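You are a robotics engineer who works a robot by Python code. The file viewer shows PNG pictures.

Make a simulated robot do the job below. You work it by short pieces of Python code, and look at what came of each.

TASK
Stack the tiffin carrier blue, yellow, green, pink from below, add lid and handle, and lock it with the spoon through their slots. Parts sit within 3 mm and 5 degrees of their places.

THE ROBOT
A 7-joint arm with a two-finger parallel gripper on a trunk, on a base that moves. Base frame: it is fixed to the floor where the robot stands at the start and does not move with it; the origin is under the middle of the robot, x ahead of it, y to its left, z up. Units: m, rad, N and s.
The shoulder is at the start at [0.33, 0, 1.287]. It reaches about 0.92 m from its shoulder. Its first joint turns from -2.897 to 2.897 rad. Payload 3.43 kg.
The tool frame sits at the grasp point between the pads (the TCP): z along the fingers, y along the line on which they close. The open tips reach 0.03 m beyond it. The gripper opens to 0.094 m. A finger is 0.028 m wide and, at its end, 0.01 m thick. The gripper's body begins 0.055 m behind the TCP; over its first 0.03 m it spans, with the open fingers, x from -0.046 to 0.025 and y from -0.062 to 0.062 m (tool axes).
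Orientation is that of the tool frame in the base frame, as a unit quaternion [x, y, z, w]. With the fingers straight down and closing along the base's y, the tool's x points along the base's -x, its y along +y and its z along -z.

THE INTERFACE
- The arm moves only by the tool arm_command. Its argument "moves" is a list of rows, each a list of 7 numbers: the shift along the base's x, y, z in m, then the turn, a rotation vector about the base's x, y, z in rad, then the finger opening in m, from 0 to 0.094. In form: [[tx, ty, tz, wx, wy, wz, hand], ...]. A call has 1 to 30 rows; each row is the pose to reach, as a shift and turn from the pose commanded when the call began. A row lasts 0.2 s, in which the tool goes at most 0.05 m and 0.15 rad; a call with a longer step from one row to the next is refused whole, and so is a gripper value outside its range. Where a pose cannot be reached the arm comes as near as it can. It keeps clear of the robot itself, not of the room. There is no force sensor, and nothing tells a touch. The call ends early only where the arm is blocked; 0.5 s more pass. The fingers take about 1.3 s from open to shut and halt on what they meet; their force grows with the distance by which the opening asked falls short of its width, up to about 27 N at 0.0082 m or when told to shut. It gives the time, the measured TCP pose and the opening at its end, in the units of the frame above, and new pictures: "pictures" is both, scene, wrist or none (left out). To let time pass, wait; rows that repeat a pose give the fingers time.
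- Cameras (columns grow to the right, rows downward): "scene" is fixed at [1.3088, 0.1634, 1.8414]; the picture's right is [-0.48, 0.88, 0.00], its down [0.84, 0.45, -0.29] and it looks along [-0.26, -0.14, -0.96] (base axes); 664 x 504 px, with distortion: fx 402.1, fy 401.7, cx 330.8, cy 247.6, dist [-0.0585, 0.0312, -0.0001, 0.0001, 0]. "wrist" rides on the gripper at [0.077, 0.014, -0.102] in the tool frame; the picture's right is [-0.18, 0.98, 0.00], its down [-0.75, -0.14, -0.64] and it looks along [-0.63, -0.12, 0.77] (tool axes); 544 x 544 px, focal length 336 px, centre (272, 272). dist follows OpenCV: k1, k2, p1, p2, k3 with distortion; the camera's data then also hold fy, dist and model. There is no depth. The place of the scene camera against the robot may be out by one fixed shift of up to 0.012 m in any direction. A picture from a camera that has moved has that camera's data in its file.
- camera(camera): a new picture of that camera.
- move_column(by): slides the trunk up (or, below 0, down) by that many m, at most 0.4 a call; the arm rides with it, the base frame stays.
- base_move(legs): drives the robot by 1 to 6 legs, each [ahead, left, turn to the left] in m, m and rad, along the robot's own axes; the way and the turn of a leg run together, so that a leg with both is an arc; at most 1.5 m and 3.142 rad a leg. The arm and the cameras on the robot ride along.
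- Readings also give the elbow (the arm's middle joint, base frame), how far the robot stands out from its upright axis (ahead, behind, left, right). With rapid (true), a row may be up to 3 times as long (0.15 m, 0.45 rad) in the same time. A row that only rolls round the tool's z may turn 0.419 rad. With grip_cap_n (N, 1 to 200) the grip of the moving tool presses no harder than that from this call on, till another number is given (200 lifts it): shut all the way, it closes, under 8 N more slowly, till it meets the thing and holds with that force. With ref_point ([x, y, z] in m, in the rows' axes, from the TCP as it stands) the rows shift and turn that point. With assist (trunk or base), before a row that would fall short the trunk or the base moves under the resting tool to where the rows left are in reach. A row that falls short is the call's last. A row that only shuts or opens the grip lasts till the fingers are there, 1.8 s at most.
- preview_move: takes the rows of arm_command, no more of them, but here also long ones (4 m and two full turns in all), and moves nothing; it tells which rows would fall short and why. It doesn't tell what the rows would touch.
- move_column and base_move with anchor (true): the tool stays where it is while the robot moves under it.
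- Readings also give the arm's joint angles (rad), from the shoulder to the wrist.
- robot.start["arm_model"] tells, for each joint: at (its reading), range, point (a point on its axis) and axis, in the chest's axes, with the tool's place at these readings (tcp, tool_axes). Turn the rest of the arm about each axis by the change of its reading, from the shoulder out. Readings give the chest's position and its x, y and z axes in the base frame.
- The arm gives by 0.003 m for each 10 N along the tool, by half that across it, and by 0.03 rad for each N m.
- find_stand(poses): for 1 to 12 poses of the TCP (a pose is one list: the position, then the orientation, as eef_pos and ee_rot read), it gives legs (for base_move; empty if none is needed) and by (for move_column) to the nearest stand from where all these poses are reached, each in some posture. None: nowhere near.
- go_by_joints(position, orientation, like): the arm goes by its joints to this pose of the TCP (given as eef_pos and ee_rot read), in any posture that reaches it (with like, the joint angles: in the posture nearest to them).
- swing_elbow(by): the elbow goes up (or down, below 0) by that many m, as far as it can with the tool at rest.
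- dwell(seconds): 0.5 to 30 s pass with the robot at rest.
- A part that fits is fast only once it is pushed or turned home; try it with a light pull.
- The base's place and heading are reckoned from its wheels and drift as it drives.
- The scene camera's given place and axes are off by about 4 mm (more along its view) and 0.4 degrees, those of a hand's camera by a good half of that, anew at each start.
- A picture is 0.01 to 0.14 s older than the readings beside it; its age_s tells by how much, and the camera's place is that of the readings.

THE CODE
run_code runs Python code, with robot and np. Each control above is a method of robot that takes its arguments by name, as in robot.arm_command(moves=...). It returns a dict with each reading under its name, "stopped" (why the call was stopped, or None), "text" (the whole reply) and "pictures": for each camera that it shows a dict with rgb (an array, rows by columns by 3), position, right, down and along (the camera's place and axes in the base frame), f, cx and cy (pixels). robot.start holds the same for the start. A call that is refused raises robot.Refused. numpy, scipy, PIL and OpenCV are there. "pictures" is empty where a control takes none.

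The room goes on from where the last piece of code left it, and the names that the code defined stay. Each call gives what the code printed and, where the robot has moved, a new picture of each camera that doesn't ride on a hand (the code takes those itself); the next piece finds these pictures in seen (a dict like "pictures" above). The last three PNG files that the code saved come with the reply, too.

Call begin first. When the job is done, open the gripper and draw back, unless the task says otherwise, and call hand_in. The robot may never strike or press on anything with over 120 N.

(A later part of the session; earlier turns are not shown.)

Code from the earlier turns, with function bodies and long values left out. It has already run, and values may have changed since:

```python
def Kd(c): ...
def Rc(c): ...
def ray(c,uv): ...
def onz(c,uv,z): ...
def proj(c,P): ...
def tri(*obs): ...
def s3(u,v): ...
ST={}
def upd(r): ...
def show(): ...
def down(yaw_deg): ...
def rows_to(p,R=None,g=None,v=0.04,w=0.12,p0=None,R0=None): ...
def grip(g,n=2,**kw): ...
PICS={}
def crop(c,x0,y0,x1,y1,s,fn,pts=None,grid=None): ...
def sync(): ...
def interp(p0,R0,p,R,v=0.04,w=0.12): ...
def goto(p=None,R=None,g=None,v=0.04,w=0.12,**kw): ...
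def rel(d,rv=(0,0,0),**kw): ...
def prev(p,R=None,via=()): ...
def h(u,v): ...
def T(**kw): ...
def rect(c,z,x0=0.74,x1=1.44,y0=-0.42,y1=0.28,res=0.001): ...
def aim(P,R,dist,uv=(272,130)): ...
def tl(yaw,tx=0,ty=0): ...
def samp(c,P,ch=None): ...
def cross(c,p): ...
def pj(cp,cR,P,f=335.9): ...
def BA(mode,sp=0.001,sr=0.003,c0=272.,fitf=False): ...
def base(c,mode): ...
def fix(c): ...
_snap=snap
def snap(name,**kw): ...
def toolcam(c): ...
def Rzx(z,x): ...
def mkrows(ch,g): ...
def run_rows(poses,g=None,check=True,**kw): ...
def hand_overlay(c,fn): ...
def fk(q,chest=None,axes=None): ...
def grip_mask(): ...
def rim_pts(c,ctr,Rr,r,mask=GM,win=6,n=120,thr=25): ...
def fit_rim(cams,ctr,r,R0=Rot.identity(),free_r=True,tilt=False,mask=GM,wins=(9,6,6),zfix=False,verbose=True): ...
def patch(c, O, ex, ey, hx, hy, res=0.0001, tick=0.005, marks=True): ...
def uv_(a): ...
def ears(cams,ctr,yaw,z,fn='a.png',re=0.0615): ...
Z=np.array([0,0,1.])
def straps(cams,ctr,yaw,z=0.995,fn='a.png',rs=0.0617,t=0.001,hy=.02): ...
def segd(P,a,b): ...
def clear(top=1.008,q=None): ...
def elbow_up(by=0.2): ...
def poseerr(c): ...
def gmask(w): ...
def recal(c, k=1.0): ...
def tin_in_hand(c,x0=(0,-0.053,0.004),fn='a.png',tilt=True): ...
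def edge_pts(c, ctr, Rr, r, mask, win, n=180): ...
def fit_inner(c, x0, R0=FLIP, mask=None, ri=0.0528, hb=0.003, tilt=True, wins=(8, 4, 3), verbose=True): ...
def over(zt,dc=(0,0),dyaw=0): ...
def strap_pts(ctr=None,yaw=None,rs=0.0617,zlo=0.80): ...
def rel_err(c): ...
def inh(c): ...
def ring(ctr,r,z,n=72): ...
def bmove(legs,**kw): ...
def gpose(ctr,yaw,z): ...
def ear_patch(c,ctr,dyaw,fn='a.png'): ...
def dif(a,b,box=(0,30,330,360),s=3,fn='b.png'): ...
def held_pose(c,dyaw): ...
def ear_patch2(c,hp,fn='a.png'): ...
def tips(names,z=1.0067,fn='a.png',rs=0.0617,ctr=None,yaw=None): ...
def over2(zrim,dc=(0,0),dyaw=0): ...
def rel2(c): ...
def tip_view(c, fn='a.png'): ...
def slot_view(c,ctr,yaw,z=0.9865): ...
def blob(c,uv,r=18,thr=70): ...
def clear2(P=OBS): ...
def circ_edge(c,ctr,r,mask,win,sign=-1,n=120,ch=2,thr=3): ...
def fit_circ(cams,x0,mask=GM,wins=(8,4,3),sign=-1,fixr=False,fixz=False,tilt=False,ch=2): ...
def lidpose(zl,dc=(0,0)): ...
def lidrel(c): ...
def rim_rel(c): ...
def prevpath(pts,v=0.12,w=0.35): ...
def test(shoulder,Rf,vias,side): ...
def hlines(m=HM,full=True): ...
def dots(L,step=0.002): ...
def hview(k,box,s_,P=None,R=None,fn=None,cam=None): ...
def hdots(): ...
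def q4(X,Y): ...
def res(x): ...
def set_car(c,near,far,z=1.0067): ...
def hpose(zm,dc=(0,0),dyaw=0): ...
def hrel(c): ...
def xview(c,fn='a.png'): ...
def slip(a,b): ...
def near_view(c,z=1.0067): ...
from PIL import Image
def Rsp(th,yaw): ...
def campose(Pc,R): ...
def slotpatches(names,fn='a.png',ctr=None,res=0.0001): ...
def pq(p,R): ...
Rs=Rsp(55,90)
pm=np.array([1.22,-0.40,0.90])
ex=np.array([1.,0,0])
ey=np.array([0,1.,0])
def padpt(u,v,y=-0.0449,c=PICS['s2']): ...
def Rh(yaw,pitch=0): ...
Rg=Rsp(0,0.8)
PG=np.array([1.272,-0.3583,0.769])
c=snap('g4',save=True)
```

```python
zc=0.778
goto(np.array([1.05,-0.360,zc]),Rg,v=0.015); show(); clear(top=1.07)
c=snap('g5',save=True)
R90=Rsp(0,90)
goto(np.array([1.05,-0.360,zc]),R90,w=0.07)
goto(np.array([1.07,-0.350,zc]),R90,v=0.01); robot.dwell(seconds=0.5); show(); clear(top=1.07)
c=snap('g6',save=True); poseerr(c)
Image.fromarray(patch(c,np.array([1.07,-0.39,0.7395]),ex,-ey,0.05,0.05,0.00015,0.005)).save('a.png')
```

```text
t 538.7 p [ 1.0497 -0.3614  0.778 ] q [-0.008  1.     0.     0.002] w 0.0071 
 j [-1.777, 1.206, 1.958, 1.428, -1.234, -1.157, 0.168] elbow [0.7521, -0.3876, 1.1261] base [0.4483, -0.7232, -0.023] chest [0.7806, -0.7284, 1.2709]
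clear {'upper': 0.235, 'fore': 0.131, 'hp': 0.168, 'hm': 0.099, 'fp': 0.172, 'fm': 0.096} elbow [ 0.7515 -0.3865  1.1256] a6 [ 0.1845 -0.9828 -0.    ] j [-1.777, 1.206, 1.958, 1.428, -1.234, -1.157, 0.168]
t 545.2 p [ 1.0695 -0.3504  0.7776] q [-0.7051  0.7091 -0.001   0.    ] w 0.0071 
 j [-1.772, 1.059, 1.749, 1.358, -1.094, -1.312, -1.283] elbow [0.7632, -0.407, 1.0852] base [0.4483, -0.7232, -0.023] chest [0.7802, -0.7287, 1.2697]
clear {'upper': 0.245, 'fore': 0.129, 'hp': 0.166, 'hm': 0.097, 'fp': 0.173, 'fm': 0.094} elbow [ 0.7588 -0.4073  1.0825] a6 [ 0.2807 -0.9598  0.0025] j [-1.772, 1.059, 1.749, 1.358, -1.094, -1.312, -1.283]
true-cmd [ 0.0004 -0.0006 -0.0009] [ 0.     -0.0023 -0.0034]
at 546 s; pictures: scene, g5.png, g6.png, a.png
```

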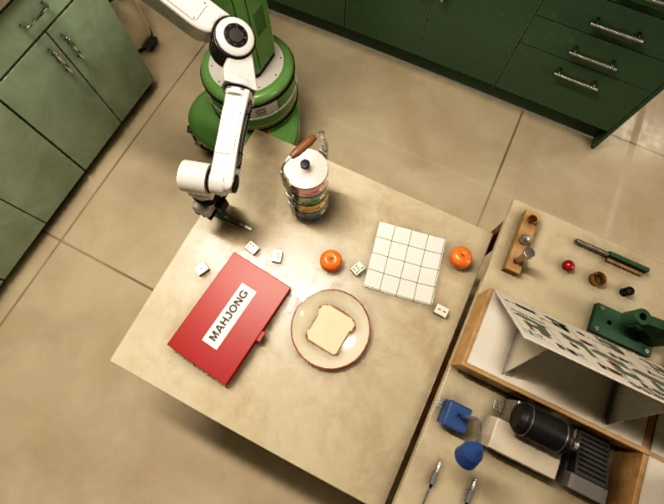

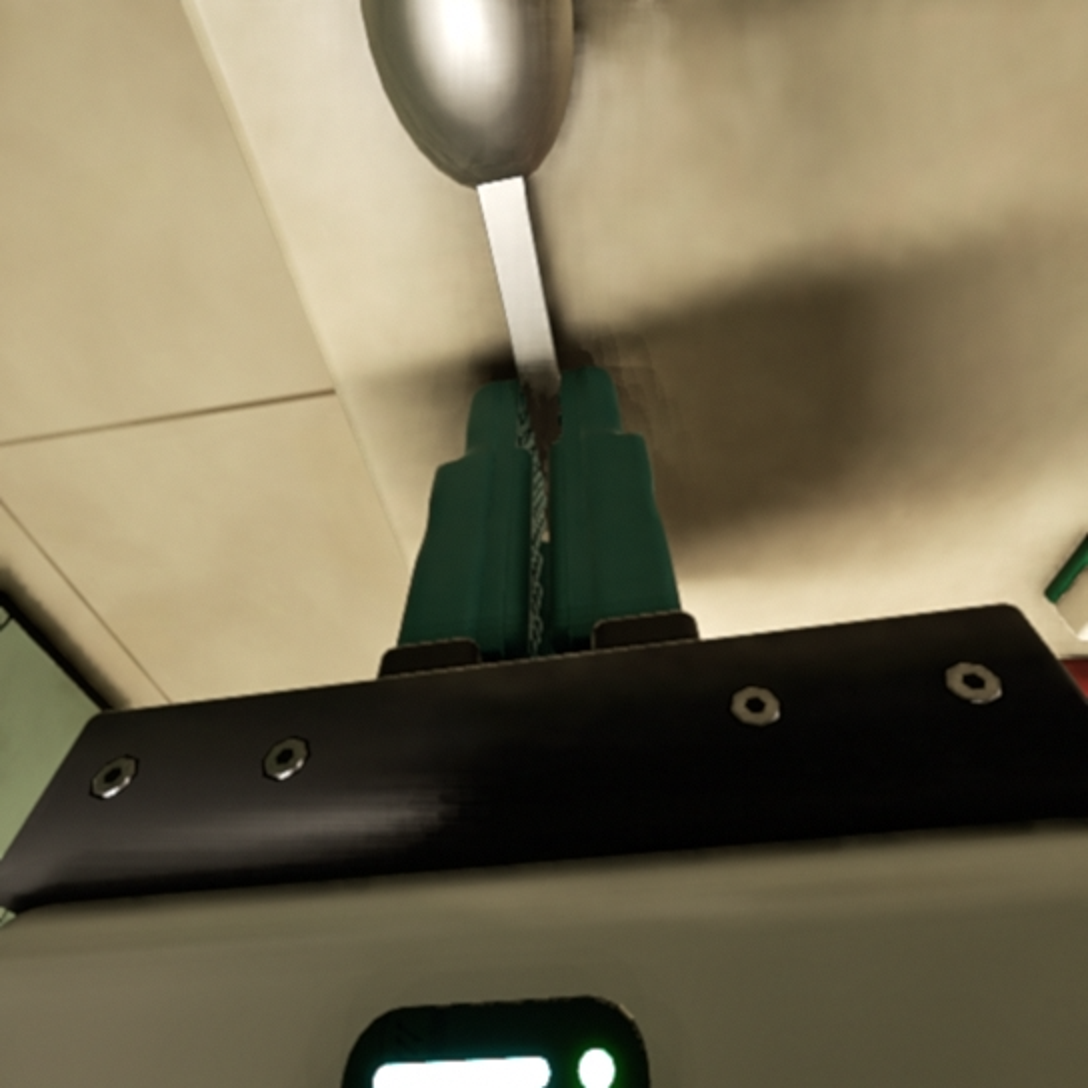

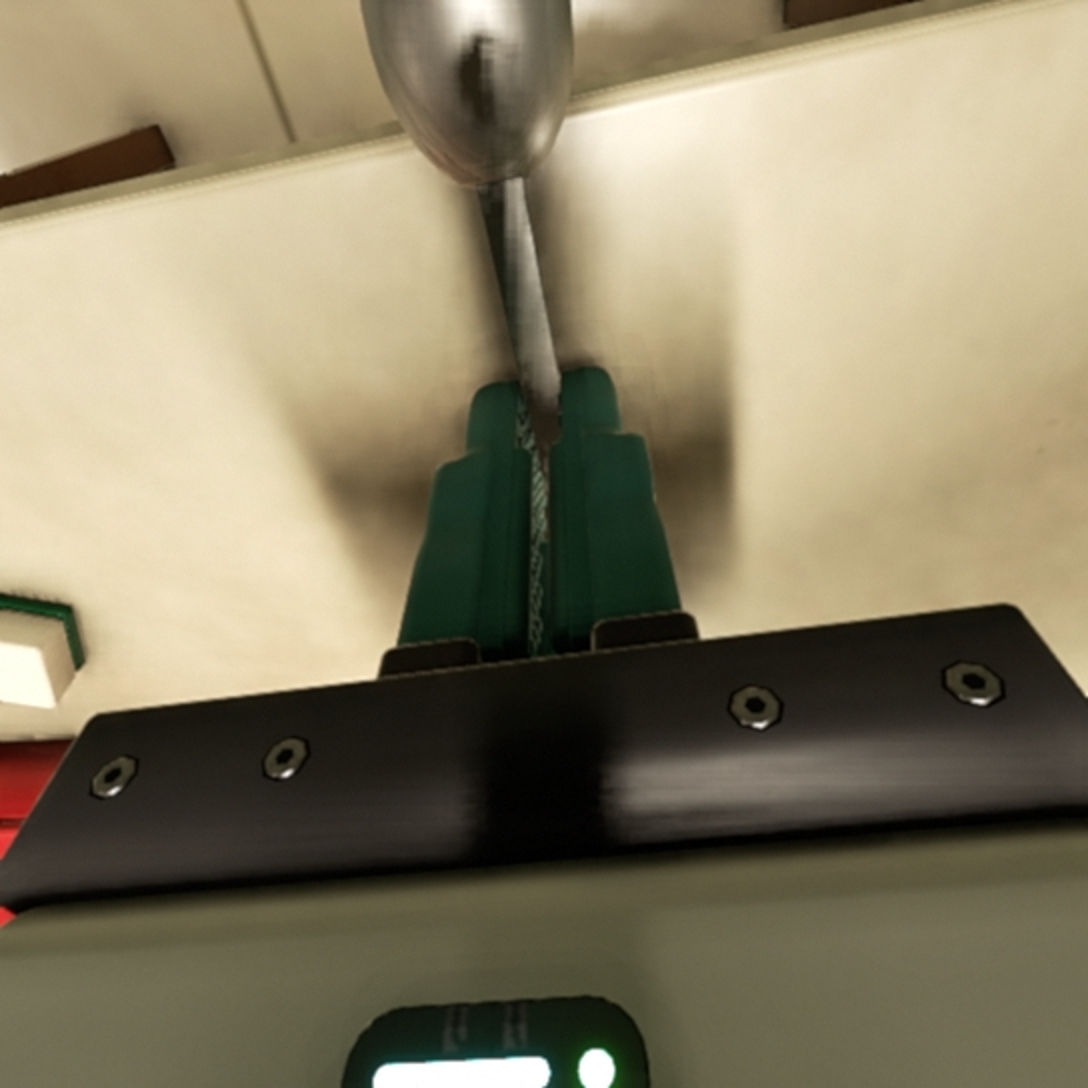

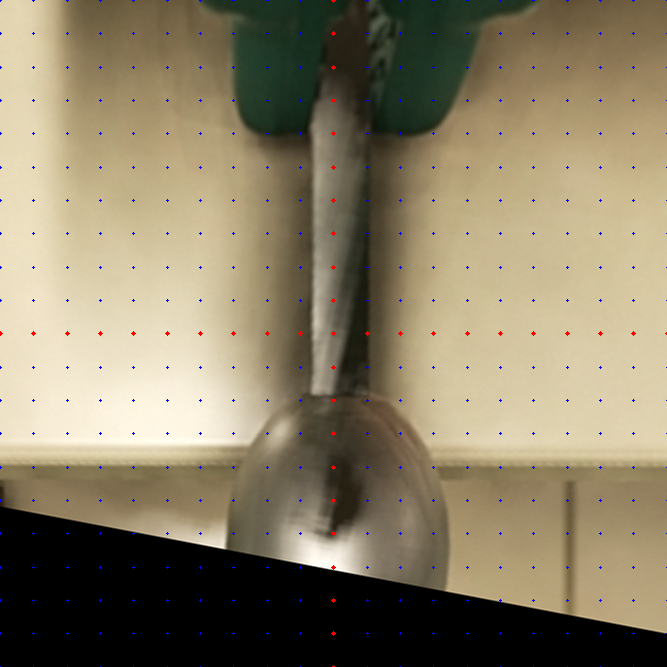

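```python
goto(np.array([1.07,-0.3515,0.772]),R90,v=0.003)
goto(np.array([1.07,-0.3515,0.7690]),R90,v=0.002); show()
c=snap('g7',save=False)
grip(0.014,n=3); show()
c=snap('g8',save=True)
```

```text
t 548.0 p [ 1.0699 -0.3525  0.7706] q [-0.7051  0.7091 -0.001   0.001 ] w 0.0071 
 j [-1.772, 1.047, 1.752, 1.353, -1.082, -1.304, -1.285] elbow [0.7596, -0.4122, 1.0793] base [0.4483, -0.7232, -0.023] chest [0.7801, -0.7288, 1.2698]
t 549.8 p [ 1.0703 -0.3522  0.7706] q [-0.7061  0.7081  0.      0.    ] w 0.0141 
 j [-1.768, 1.047, 1.752, 1.351, -1.082, -1.306, -1.286] elbow [0.7587, -0.4073, 1.0784] base [0.4483, -0.7232, -0.023] chest [0.7801, -0.7288, 1.2697]
at 550 s; pictures: scene, g8.png
```

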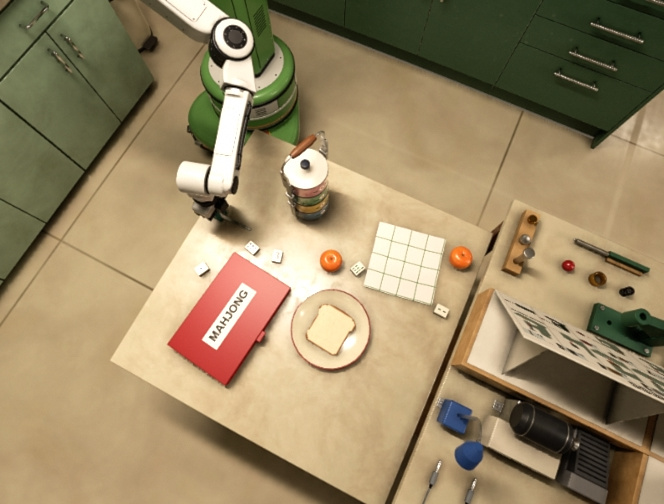

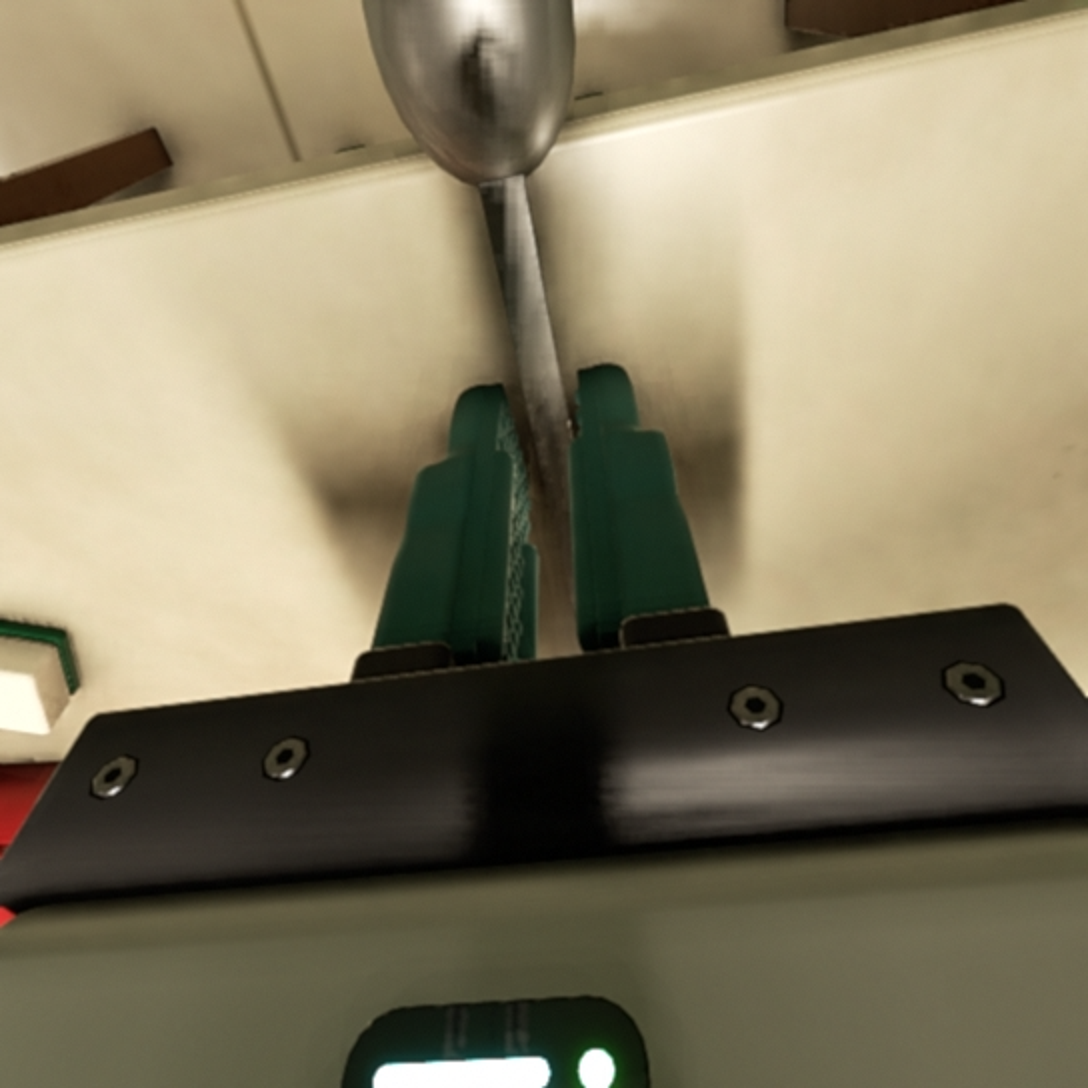

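```python
goto(np.array([1.07,-0.3515,0.79]),R90,v=0.008)
goto(np.array([1.07,-0.36,0.85]),R90,g=0.05,v=0.03); robot.dwell(seconds=0.5)
c=snap('g9',save=False); poseerr(c)
Image.fromarray(patch(c,np.array([1.07,-0.35,0.741]),ey,ex,0.11,0.03,0.00015,0.005)).save('a.png')
RH=Rh(90)
pa=np.array([1.07,-0.50,0.86]); pb=np.array([1.07,-0.50,0.76])
print(prevpath([(pa,R90),(pa,RH),(pb,RH),(np.array([1.07,-0.44,0.744]),RH)]))
goto(pa,R90,v=0.04); goto(pa,RH,w=0.12); show(); clear(top=1.07)
c=snap('g10',save=True)
```

```text
true-cmd [ 0.0009 -0.0005 -0.0021] [-0.0017  0.0002  0.0003]
(10, 'would fall short: row 8, 9, 10 (row 8: joint 3, 6 at its end (1 is at the shoulder); short by 0.002 m and 0.279 rad; another posture of the arm reaches the last pose; with assist the robot looks for a place from which the rows are in reach)')
would fall short: row 16, 17, 18 (row 16: joint 3, 6 at its end (1 is at the shoulder); short by 0.001 m and 0.052 rad; another posture of the arm reaches the last pose; with assist the robot looks for a place from which the rows are in reach)
Traceback (most recent call last):
  File "code114", line 8, in <module>
    goto(pa,R90,v=0.04); goto(pa,RH,w=0.12); show(); clear(top=1.07)
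                         ~~~~^^^^^^^^^^^^^^
  File "code6", line 25, in goto
    return run_rows(ps,g,**kw)
  File "code15", line 10, in run_rows
    if 'every row is in reach' not in t: print(t); raise RuntimeError('preview')
                                                   ^^^^^^^^^^^^^^^^^^^^^^^^^^^^^
RuntimeError: preview
at 555 s; pictures: scene, a.png
```

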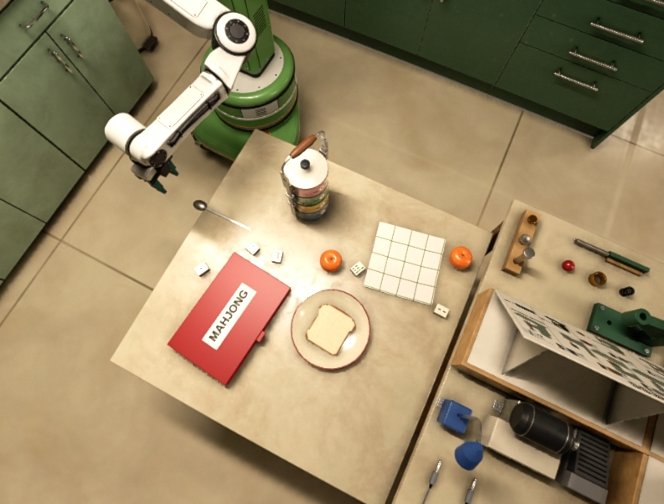

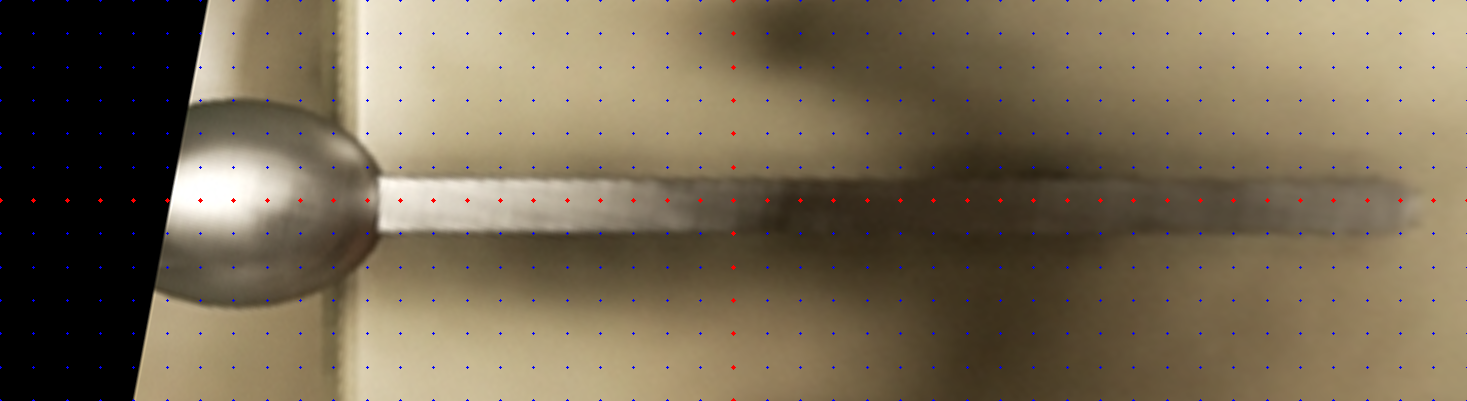

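```python
r=robot.move_column(by=-0.10,anchor=True); upd(r); sync(); show()
r=bmove([[0,-0.16,0]])
pa=np.array([1.07,-0.52,0.86]); pb=np.array([1.07,-0.52,0.76])
print(prevpath([(pa,R90),(pa,RH),(pb,RH),(np.array([1.07,-0.44,0.744]),RH),(np.array([1.07,-0.44,0.85]),RH)]))
```

```text
t 557.1 p [ 1.0695 -0.5007  0.858 ] q [-0.7061  0.7081  0.     -0.001 ] w 0.0502 
 j [-1.754, 1.213, 1.623, 2.023, -1.227, -1.679, -1.848] elbow [0.762, -0.3808, 1.0407] base [0.4483, -0.7232, -0.023] chest [0.7806, -0.7293, 1.1712]
t 559.2 p [ 1.0672 -0.6575  0.8575] q [-0.7066  0.7076  0.     -0.001 ] w 0.0502 
 j [-1.754, 1.213, 1.623, 2.023, -1.225, -1.679, -1.848] elbow [0.7596, -0.5402, 1.0435] base [0.4505, -0.8796, -0.019] chest [0.7786, -0.8855, 1.1709]
[0.67, 0.45, 0.422, 0.348]
(11, "would fall short: row 6, 7, 8, 9, 11 (row 6: the arm would meet the robot's body; short by 0.0 m and 0.209 rad; another posture of the arm reaches the last pose; with assist the robot looks for a place from which the rows are in reach)")
at 559 s; pictures: scene
```

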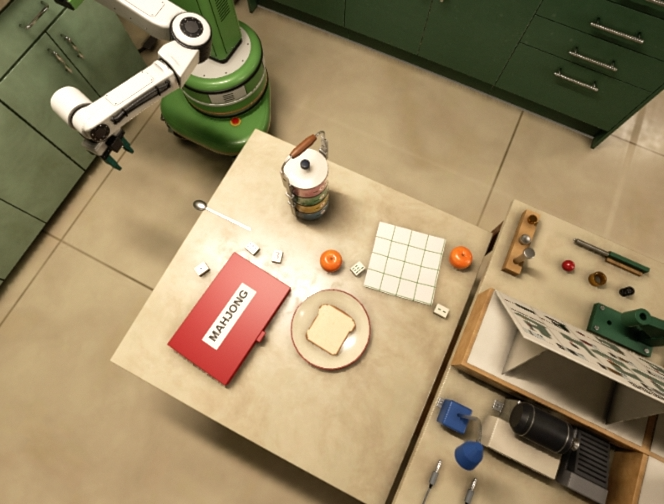

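```python
goto(np.array([1.07,-0.54,0.86]),R90,v=0.04); show()
pgz=np.array([1.07,-0.44,0.744])
for via in ([ (pb,R90),(pb,RH),(pgz,RH)], [(pa,Rsp(45,90)),(pb,RH),(pgz,RH)], [(pb+[0,0.03,0.02],Rsp(60,90)),(pb+[0,0.03,0],RH),(pgz,RH)]):
    print(prevpath(via))
print(robot.find_stand(poses=[pq(pgz,RH),pq(pb,RH),pq(pgz+Z*0.1,RH)])['text'])
r=robot.move_column(by=-0.10,anchor=True); upd(r); sync(); show()
for via in ([ (pa,R90),(pa,RH),(pb,RH),(pgz,RH),(pgz+Z*0.1,RH)], [(pa,Rsp(45,90)),(pb,RH),(pgz,RH),(pgz+Z*0.1,RH)]):
    print(prevpath(via))
```

```text
t 560.4 p [ 1.0695 -0.5404  0.863 ] q [-0.7066  0.7076  0.     -0.001 ] w 0.0502 
 j [-1.803, 1.265, 1.564, 1.728, -1.272, -1.625, -1.504] elbow [0.7401, -0.5299, 1.0597] base [0.4506, -0.8796, -0.019] chest [0.7786, -0.8855, 1.1707]
(8, 'would fall short: row 7 (row 7: joint 3, 6 at its end (1 is at the shoulder); short by 0.002 m and 0.07 rad; another posture of the arm reaches the last pose; with assist the robot looks for a place from which the rows are in reach)')
(9, 'would fall short: row 8 (row 8: joint 3, 6 at its end (1 is at the shoulder); short by 0.006 m and 0.105 rad; another posture of the arm reaches the last pose; with assist the robot looks for a place from which the rows are in reach)')
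(9, 'every row is in reach')
legs: []
by: 0.0
t 562.5 p [ 1.0711 -0.5387  0.8623] q [-0.7066  0.7076  0.001   0.    ] w 0.0502 
 j [-1.782, 1.407, 1.428, 1.765, -1.436, -1.74, -1.55] elbow [0.7443, -0.5181, 1.0175] base [0.4506, -0.8795, -0.019] chest [0.7793, -0.8849, 1.0728]
(10, "would fall short: row 4, 5, 6, 7, 8, 9, 10 (row 4: the arm would meet the robot's body; short by 0.001 m and 0.384 rad; another posture of the arm reaches the last pose; with assist the robot looks for a place from which the rows are in reach)")
(10, "would fall short: row 5, 6, 7, 8, 9, 10 (row 5: the arm would meet the robot's body; short by 0.021 m and 0.349 rad; another posture of the arm reaches the last pose; with assist the robot looks for a place from which the rows are in reach)")
at 562 s; pictures: scene
```

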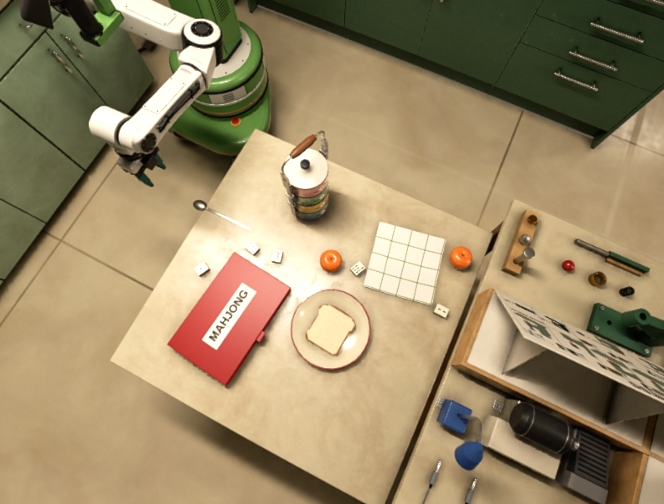

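```python
r=robot.move_column(by=0.11,anchor=True); upd(r); sync(); show()
cs=_snap('sc',cam='scene',save=False)
for uv in [(2,297),(152,87),(140,100),(100,160)]:
    print(uv,onz(cs,uv,0.0),onz(cs,uv,0.1))
for uv in [(112,2),(2,100)]: print(uv,onz(cs,uv,0.85))
```

```text
t 564.8 p [ 1.0698 -0.5392  0.8604] q [-0.7066  0.7076  0.     -0.001 ] w 0.0502 
 j [-1.805, 1.26, 1.583, 1.721, -1.262, -1.604, -1.501] elbow [0.7395, -0.5356, 1.0677] base [0.4506, -0.8795, -0.019] chest [0.7787, -0.8854, 1.18]
(2, 297) [ 1.7649 -1.3603  0.    ] [ 1.7401 -1.2776  0.1   ]
(152, 87) [ 0.4575 -1.4294  0.    ] [ 0.5037 -1.3429  0.1   ]
(140, 100) [ 0.559 -1.437  0.   ] [ 0.5997 -1.35    0.1   ]
(100, 160) [ 0.9608 -1.3989  0.    ] [ 0.9797 -1.3141  0.1   ]
(112, 2) [ 0.638  -1.0153  0.85  ]
(2, 100) [ 1.1005 -1.0709  0.85  ]
at 565 s; pictures: scene
```

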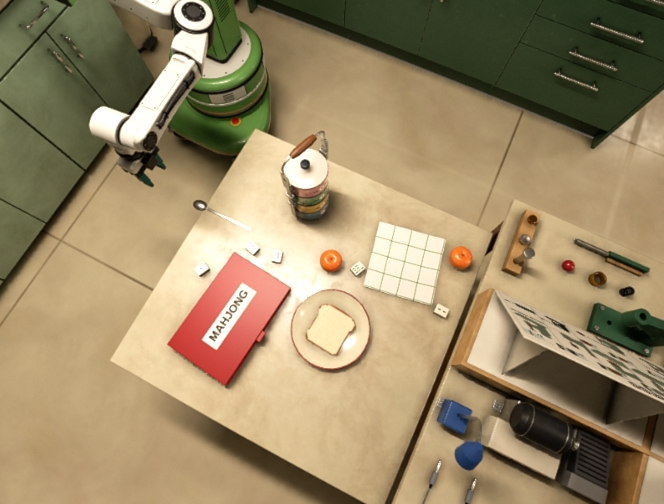

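```python
r=bmove([[-0.10,0,0]])
pb=np.array([1.07,-0.50,0.76])
for via in ([ (pa,R90),(pa,RH),(pb,RH),(pgz,RH),(pgz+Z*0.1,RH)], [(pa,Rsp(45,90)),(pb,RH),(pgz,RH),(pgz+Z*0.1,RH)]):
    print(prevpath(via))
```

```text
t 567.2 p [ 0.9678 -0.5371  0.8621] q [-0.7056  0.7086 -0.001   0.001 ] w 0.0502 
 j [-1.805, 1.26, 1.581, 1.721, -1.264, -1.606, -1.503] elbow [0.6364, -0.5321, 1.0682] base [0.3448, -0.8769, -0.019] chest [0.6763, -0.8826, 1.1811]
[0.664, 0.45, 0.462, 0.348]
(10, "would fall short: row 7 (row 7: the arm would meet the robot's body; short by 0.001 m and 0.367 rad; another posture of the arm reaches the last pose; with assist the robot looks for a place from which the rows are in reach)")
(10, 'every row is in reach')
at 567 s; pictures: scene
```

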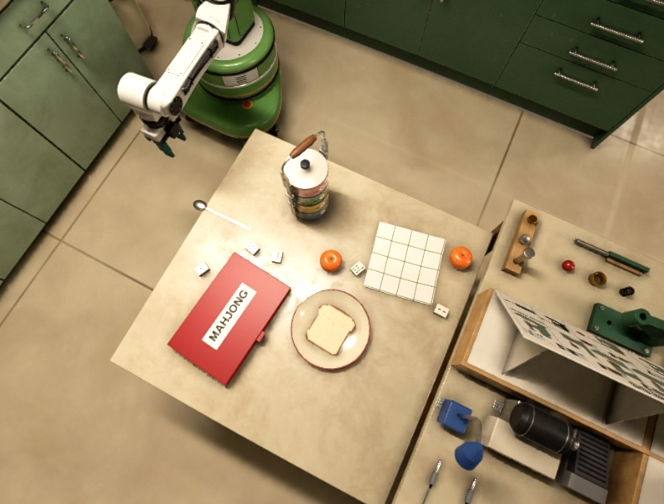

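```python
goto(np.array([1.07,-0.385,0.86]),R90,v=0.04); robot.dwell(seconds=0.5)
c=snap('k1',save=True); poseerr(c); clear(top=1.07)
goto(np.array([1.07,-0.47,0.83]),Rsp(45,90),v=0.03); robot.dwell(seconds=0.5)
c=snap('k2',save=True); poseerr(c); show()
Image.fromarray(np.vstack([patch(PICS[k],np.array([1.07,-0.35,0.741]),ey,ex,0.11,0.03,0.00015,0.005) for k in ('k1','k2')])).save('a.png')
```

```text
err [-0.0029  0.0008 -0.0028] [ 0.     -0.     -0.0042]
true-cmd [-0.0016  0.001  -0.0023] [-0.0016 -0.0005 -0.0035]
clear {'upper': 0.365, 'fore': 0.181, 'hp': 0.197, 'hm': 0.129, 'fp': 0.242, 'fm': 0.129} elbow [ 0.7753 -0.5351  1.0943] a6 [ 0.534  -0.8455  0.0001] j [-1.415, 1.323, 1.428, 0.84, -1.292, -1.51, -1.004]
err [-0.0048 -0.0009 -0.0013] [-0.0018 -0.0005  0.0013]
true-cmd [-0.0043 -0.0008 -0.0016] [-0.0036  0.0008  0.0001]
t 573.6 p [ 1.0654 -0.4708  0.8287] q [-0.6534  0.6544  0.2692  0.2692] w 0.0502 
 j [-1.436, 1.367, 1.803, 1.607, -0.599, -1.58, -1.892] elbow [0.7685, -0.5313, 1.0955] base [0.3447, -0.8756, -0.023] chest [0.6749, -0.8842, 1.1806]
at 574 s; pictures: scene, k1.png, k2.png, a.png
```

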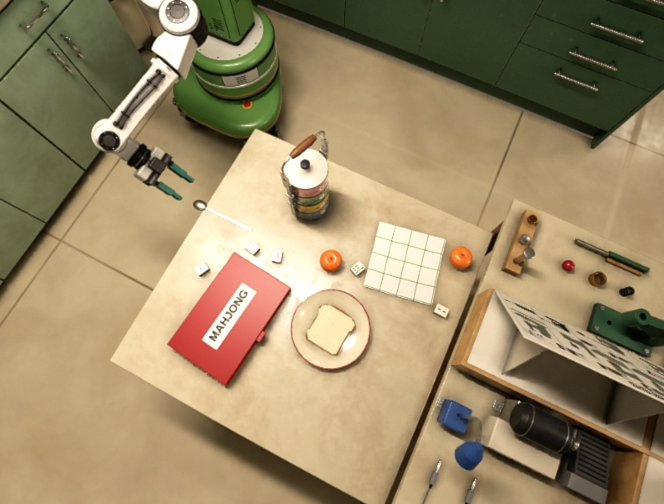

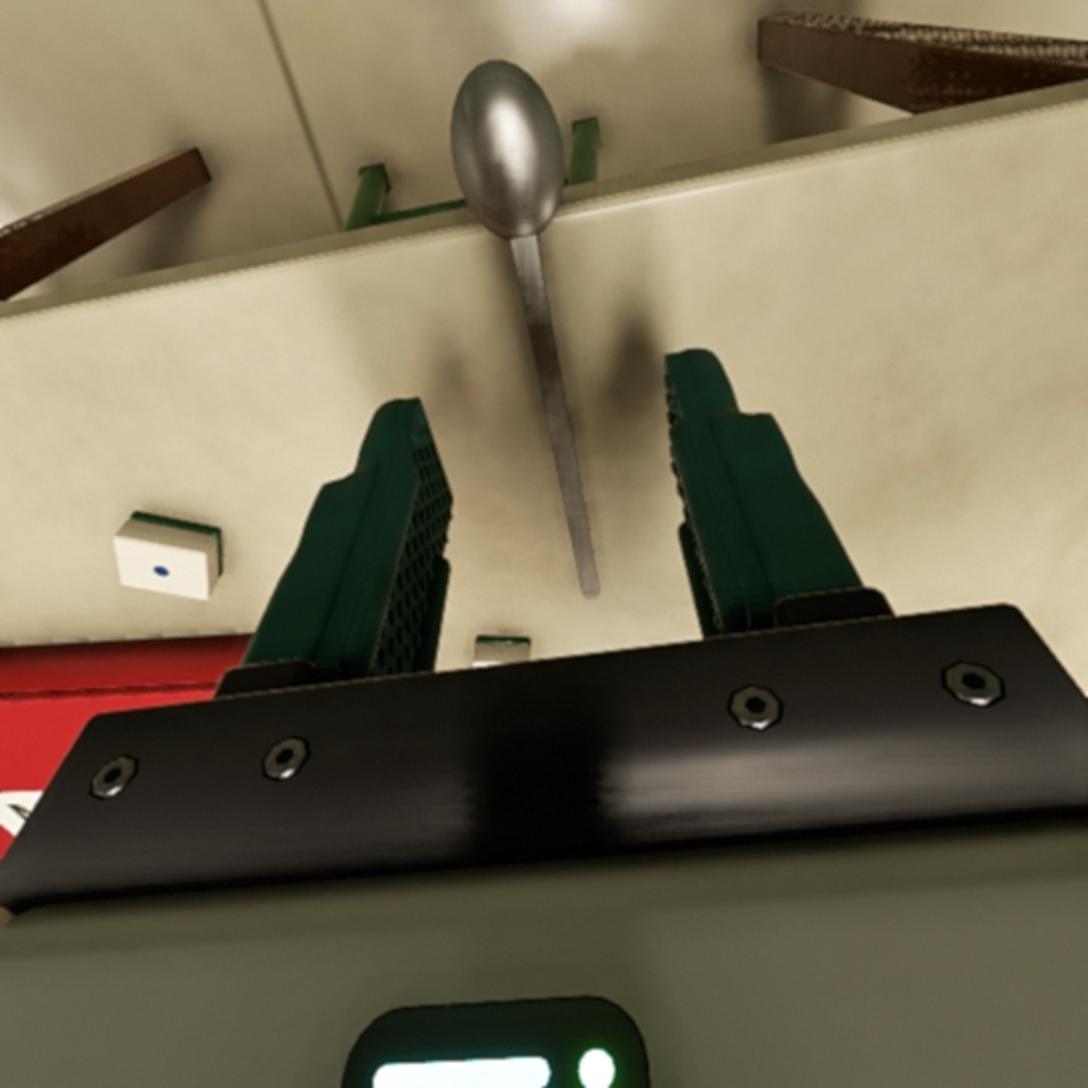

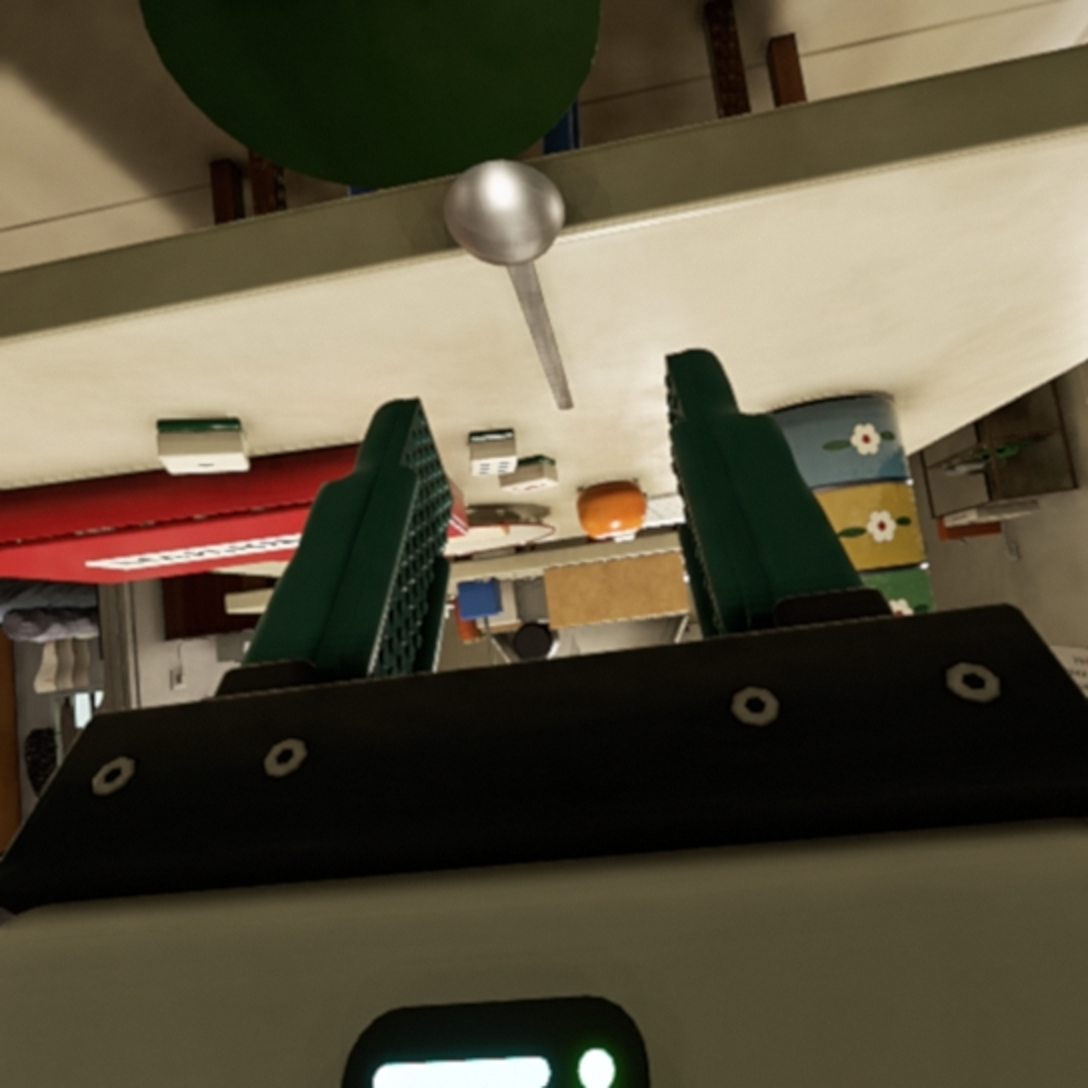

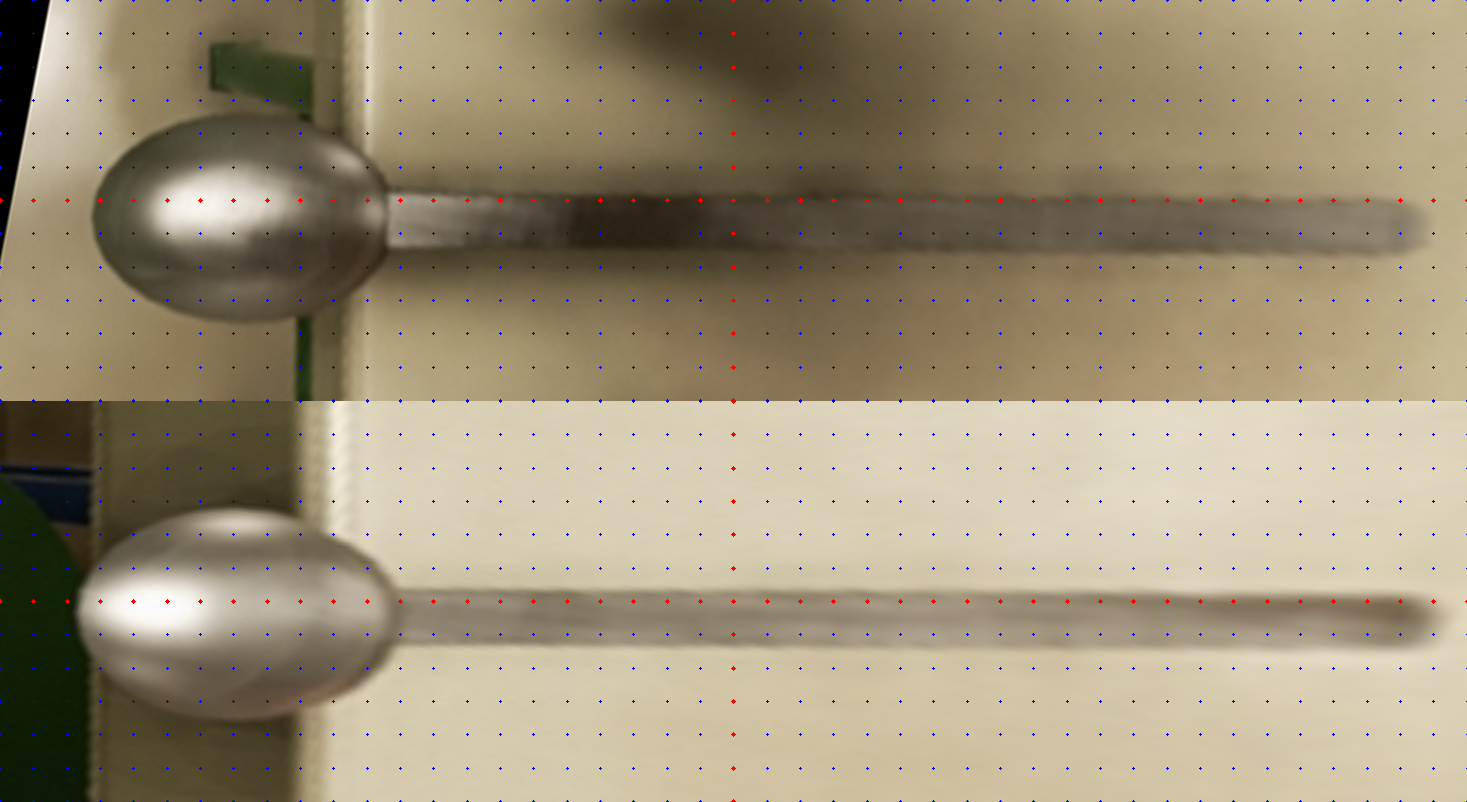

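```python
RH=Rh(89.6)
goto(np.array([1.072,-0.50,0.80]),Rsp(55,90),v=0.02)
goto(np.array([1.072,-0.50,0.76]),RH,g=0.04,v=0.02,w=0.12); show()
goto(np.array([1.072,-0.50,0.743]),RH,v=0.01); robot.dwell(seconds=0.5)
c=snap('k3',save=True); poseerr(c); show()
Image.fromarray(patch(c,np.array([1.0727,-0.35,0.741]),ey,-Z,0.11,0.02,0.00015,0.005)).save('a.png')
```

```text
t 577.8 p [ 1.071  -0.5012  0.7597] q [0.003  0.7076 0.7066 0.003 ] w 0.0402 
 j [-0.845, 1.314, 2.471, 1.225, -0.443, -1.866, -0.988] elbow [0.9288, -0.6398, 1.0573] base [0.3447, -0.8756, -0.023] chest [0.6749, -0.883, 1.18]
true-cmd [-0.0017  0.0014  0.0001] [-0.0015 -0.0024  0.0001]
t 579.6 p [ 1.0708 -0.4995  0.7427] q [0.002  0.7081 0.7061 0.003 ] w 0.0402 
 j [-0.85, 1.26, 2.445, 1.161, -0.394, -1.847, -0.969] elbow [0.9237, -0.6418, 1.0424] base [0.3447, -0.8756, -0.023] chest [0.6747, -0.8846, 1.1813]
at 580 s; pictures: scene, k3.png, a.png
```

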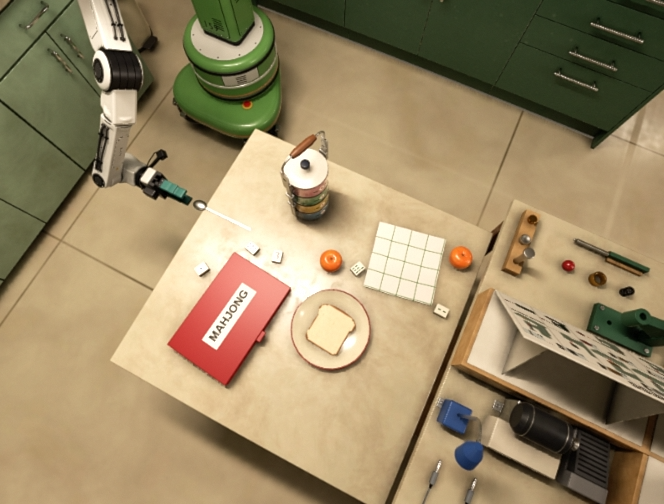

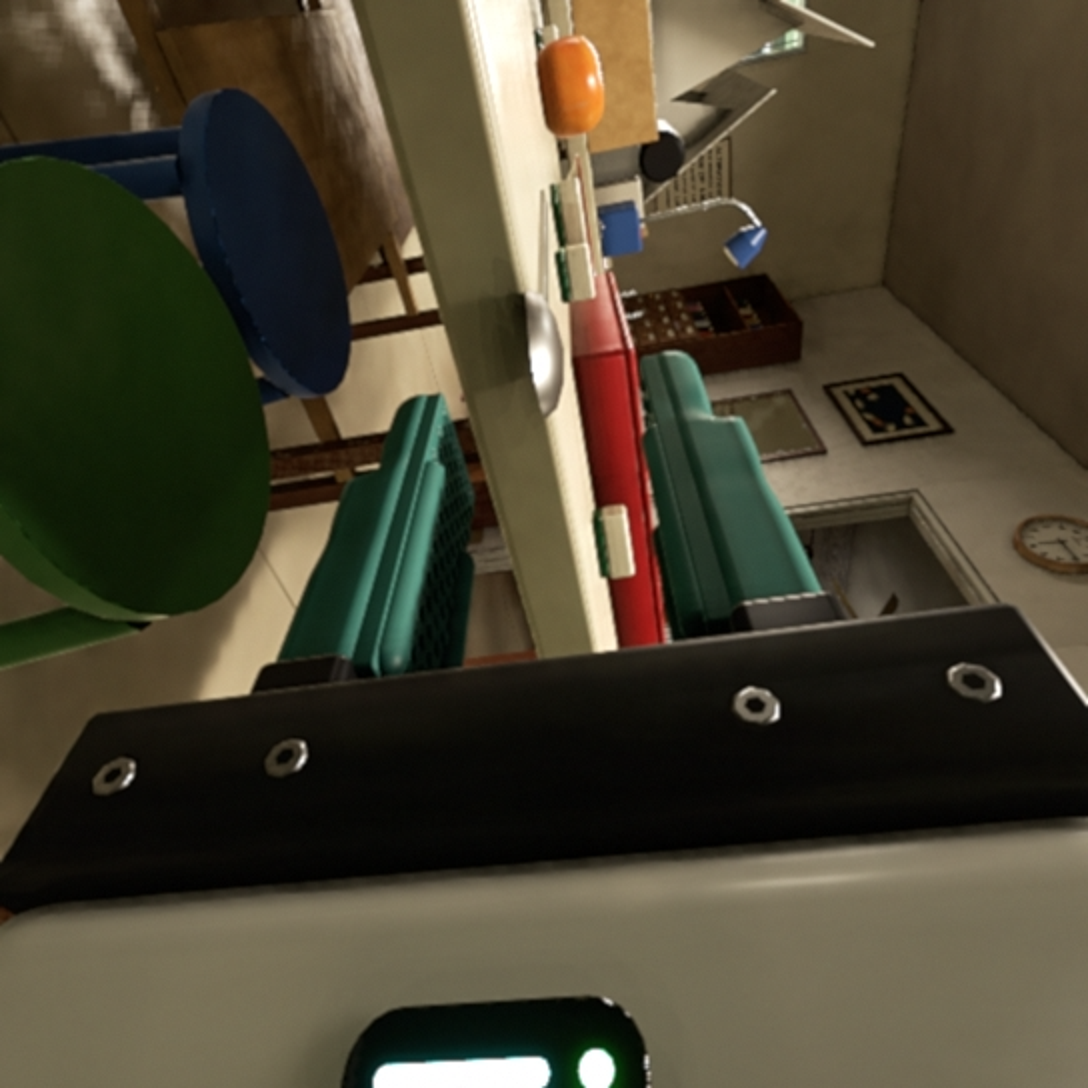

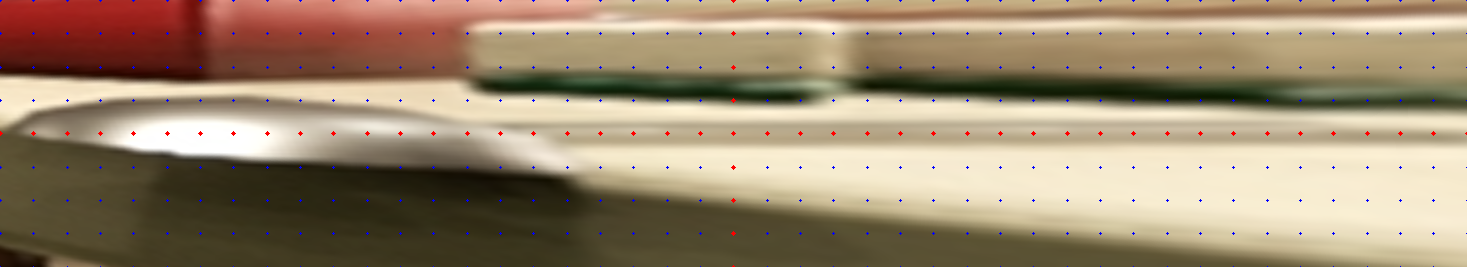

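```python
goto(np.array([1.072,-0.50,0.70]),RH,v=0.02); robot.dwell(seconds=0.5)
c=snap('k4',save=False); show()
crop(c,250,80,370,240,6,'a.png')
goto(np.array([1.0735,-0.50,0.7435]),RH,v=0.02)
```

```text
t 581.7 p [ 1.0707 -0.4992  0.6998] q [0.002  0.7081 0.7061 0.003 ] w 0.0402 
 j [-0.84, 1.122, 2.37, 0.986, -0.274, -1.791, -0.925] elbow [0.9143, -0.6651, 0.9949] base [0.3447, -0.8756, -0.023] chest [0.6757, -0.8842, 1.1811]
at 583 s; pictures: scene, a.png
```

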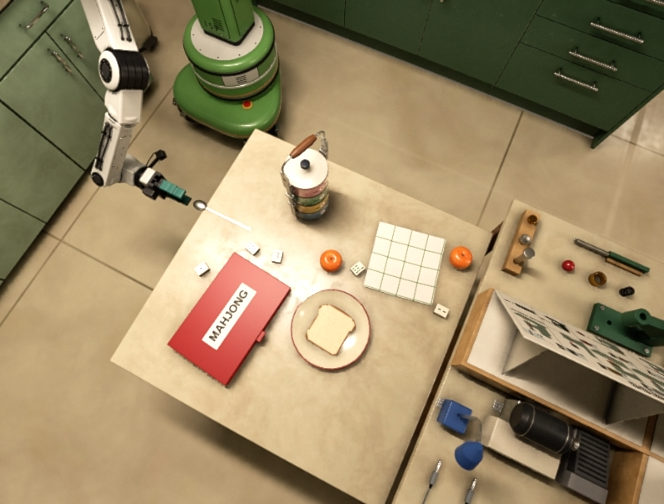

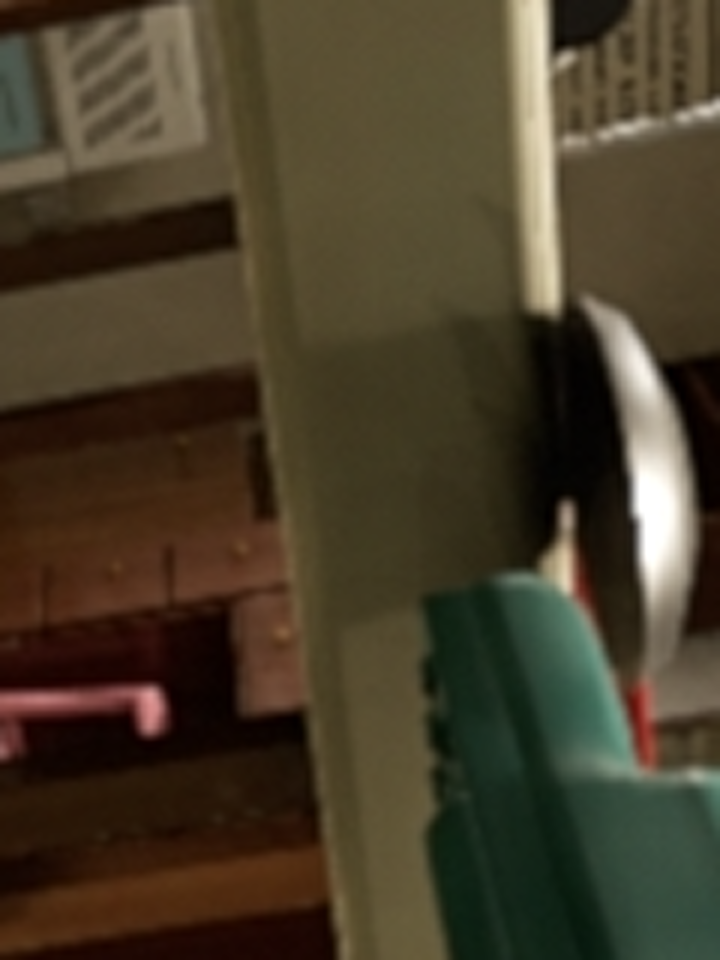

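```python
goto(np.array([1.0735,-0.452,0.7435]),RH,v=0.01); robot.dwell(seconds=0.5)
c=snap('k5',save=True); poseerr(c); show()
goto(np.array([1.0735,-0.442,0.7435]),RH,g=0.024,v=0.004); robot.dwell(seconds=0.5)
c=snap('k6',save=True); poseerr(c); show()
```

```text
true-cmd [-0.0015  0.0001 -0.0008] [-0.0018 -0.0019 -0.002 ]
t 585.2 p [ 1.0721 -0.4517  0.743 ] q [0.003  0.7076 0.7066 0.004 ] w 0.0402 
 j [-0.949, 1.225, 2.358, 1.093, -0.236, -1.766, -0.869] elbow [0.9005, -0.6284, 1.0336] base [0.3447, -0.8756, -0.023] chest [0.6757, -0.8845, 1.1817]
true-cmd [-0.0019 -0.0008 -0.0002] [-0.0027 -0.0006  0.0028]
t 587.3 p [ 1.0714 -0.4429  0.7441] q [0.002  0.7081 0.7061 0.002 ] w 0.0238 
 j [-0.988, 1.211, 2.311, 1.094, -0.171, -1.759, -0.827] elbow [0.89, -0.6237, 1.0261] base [0.3447, -0.8756, -0.023] chest [0.6747, -0.8848, 1.1798]
at 587 s; pictures: scene, k5.png, k6.png
```

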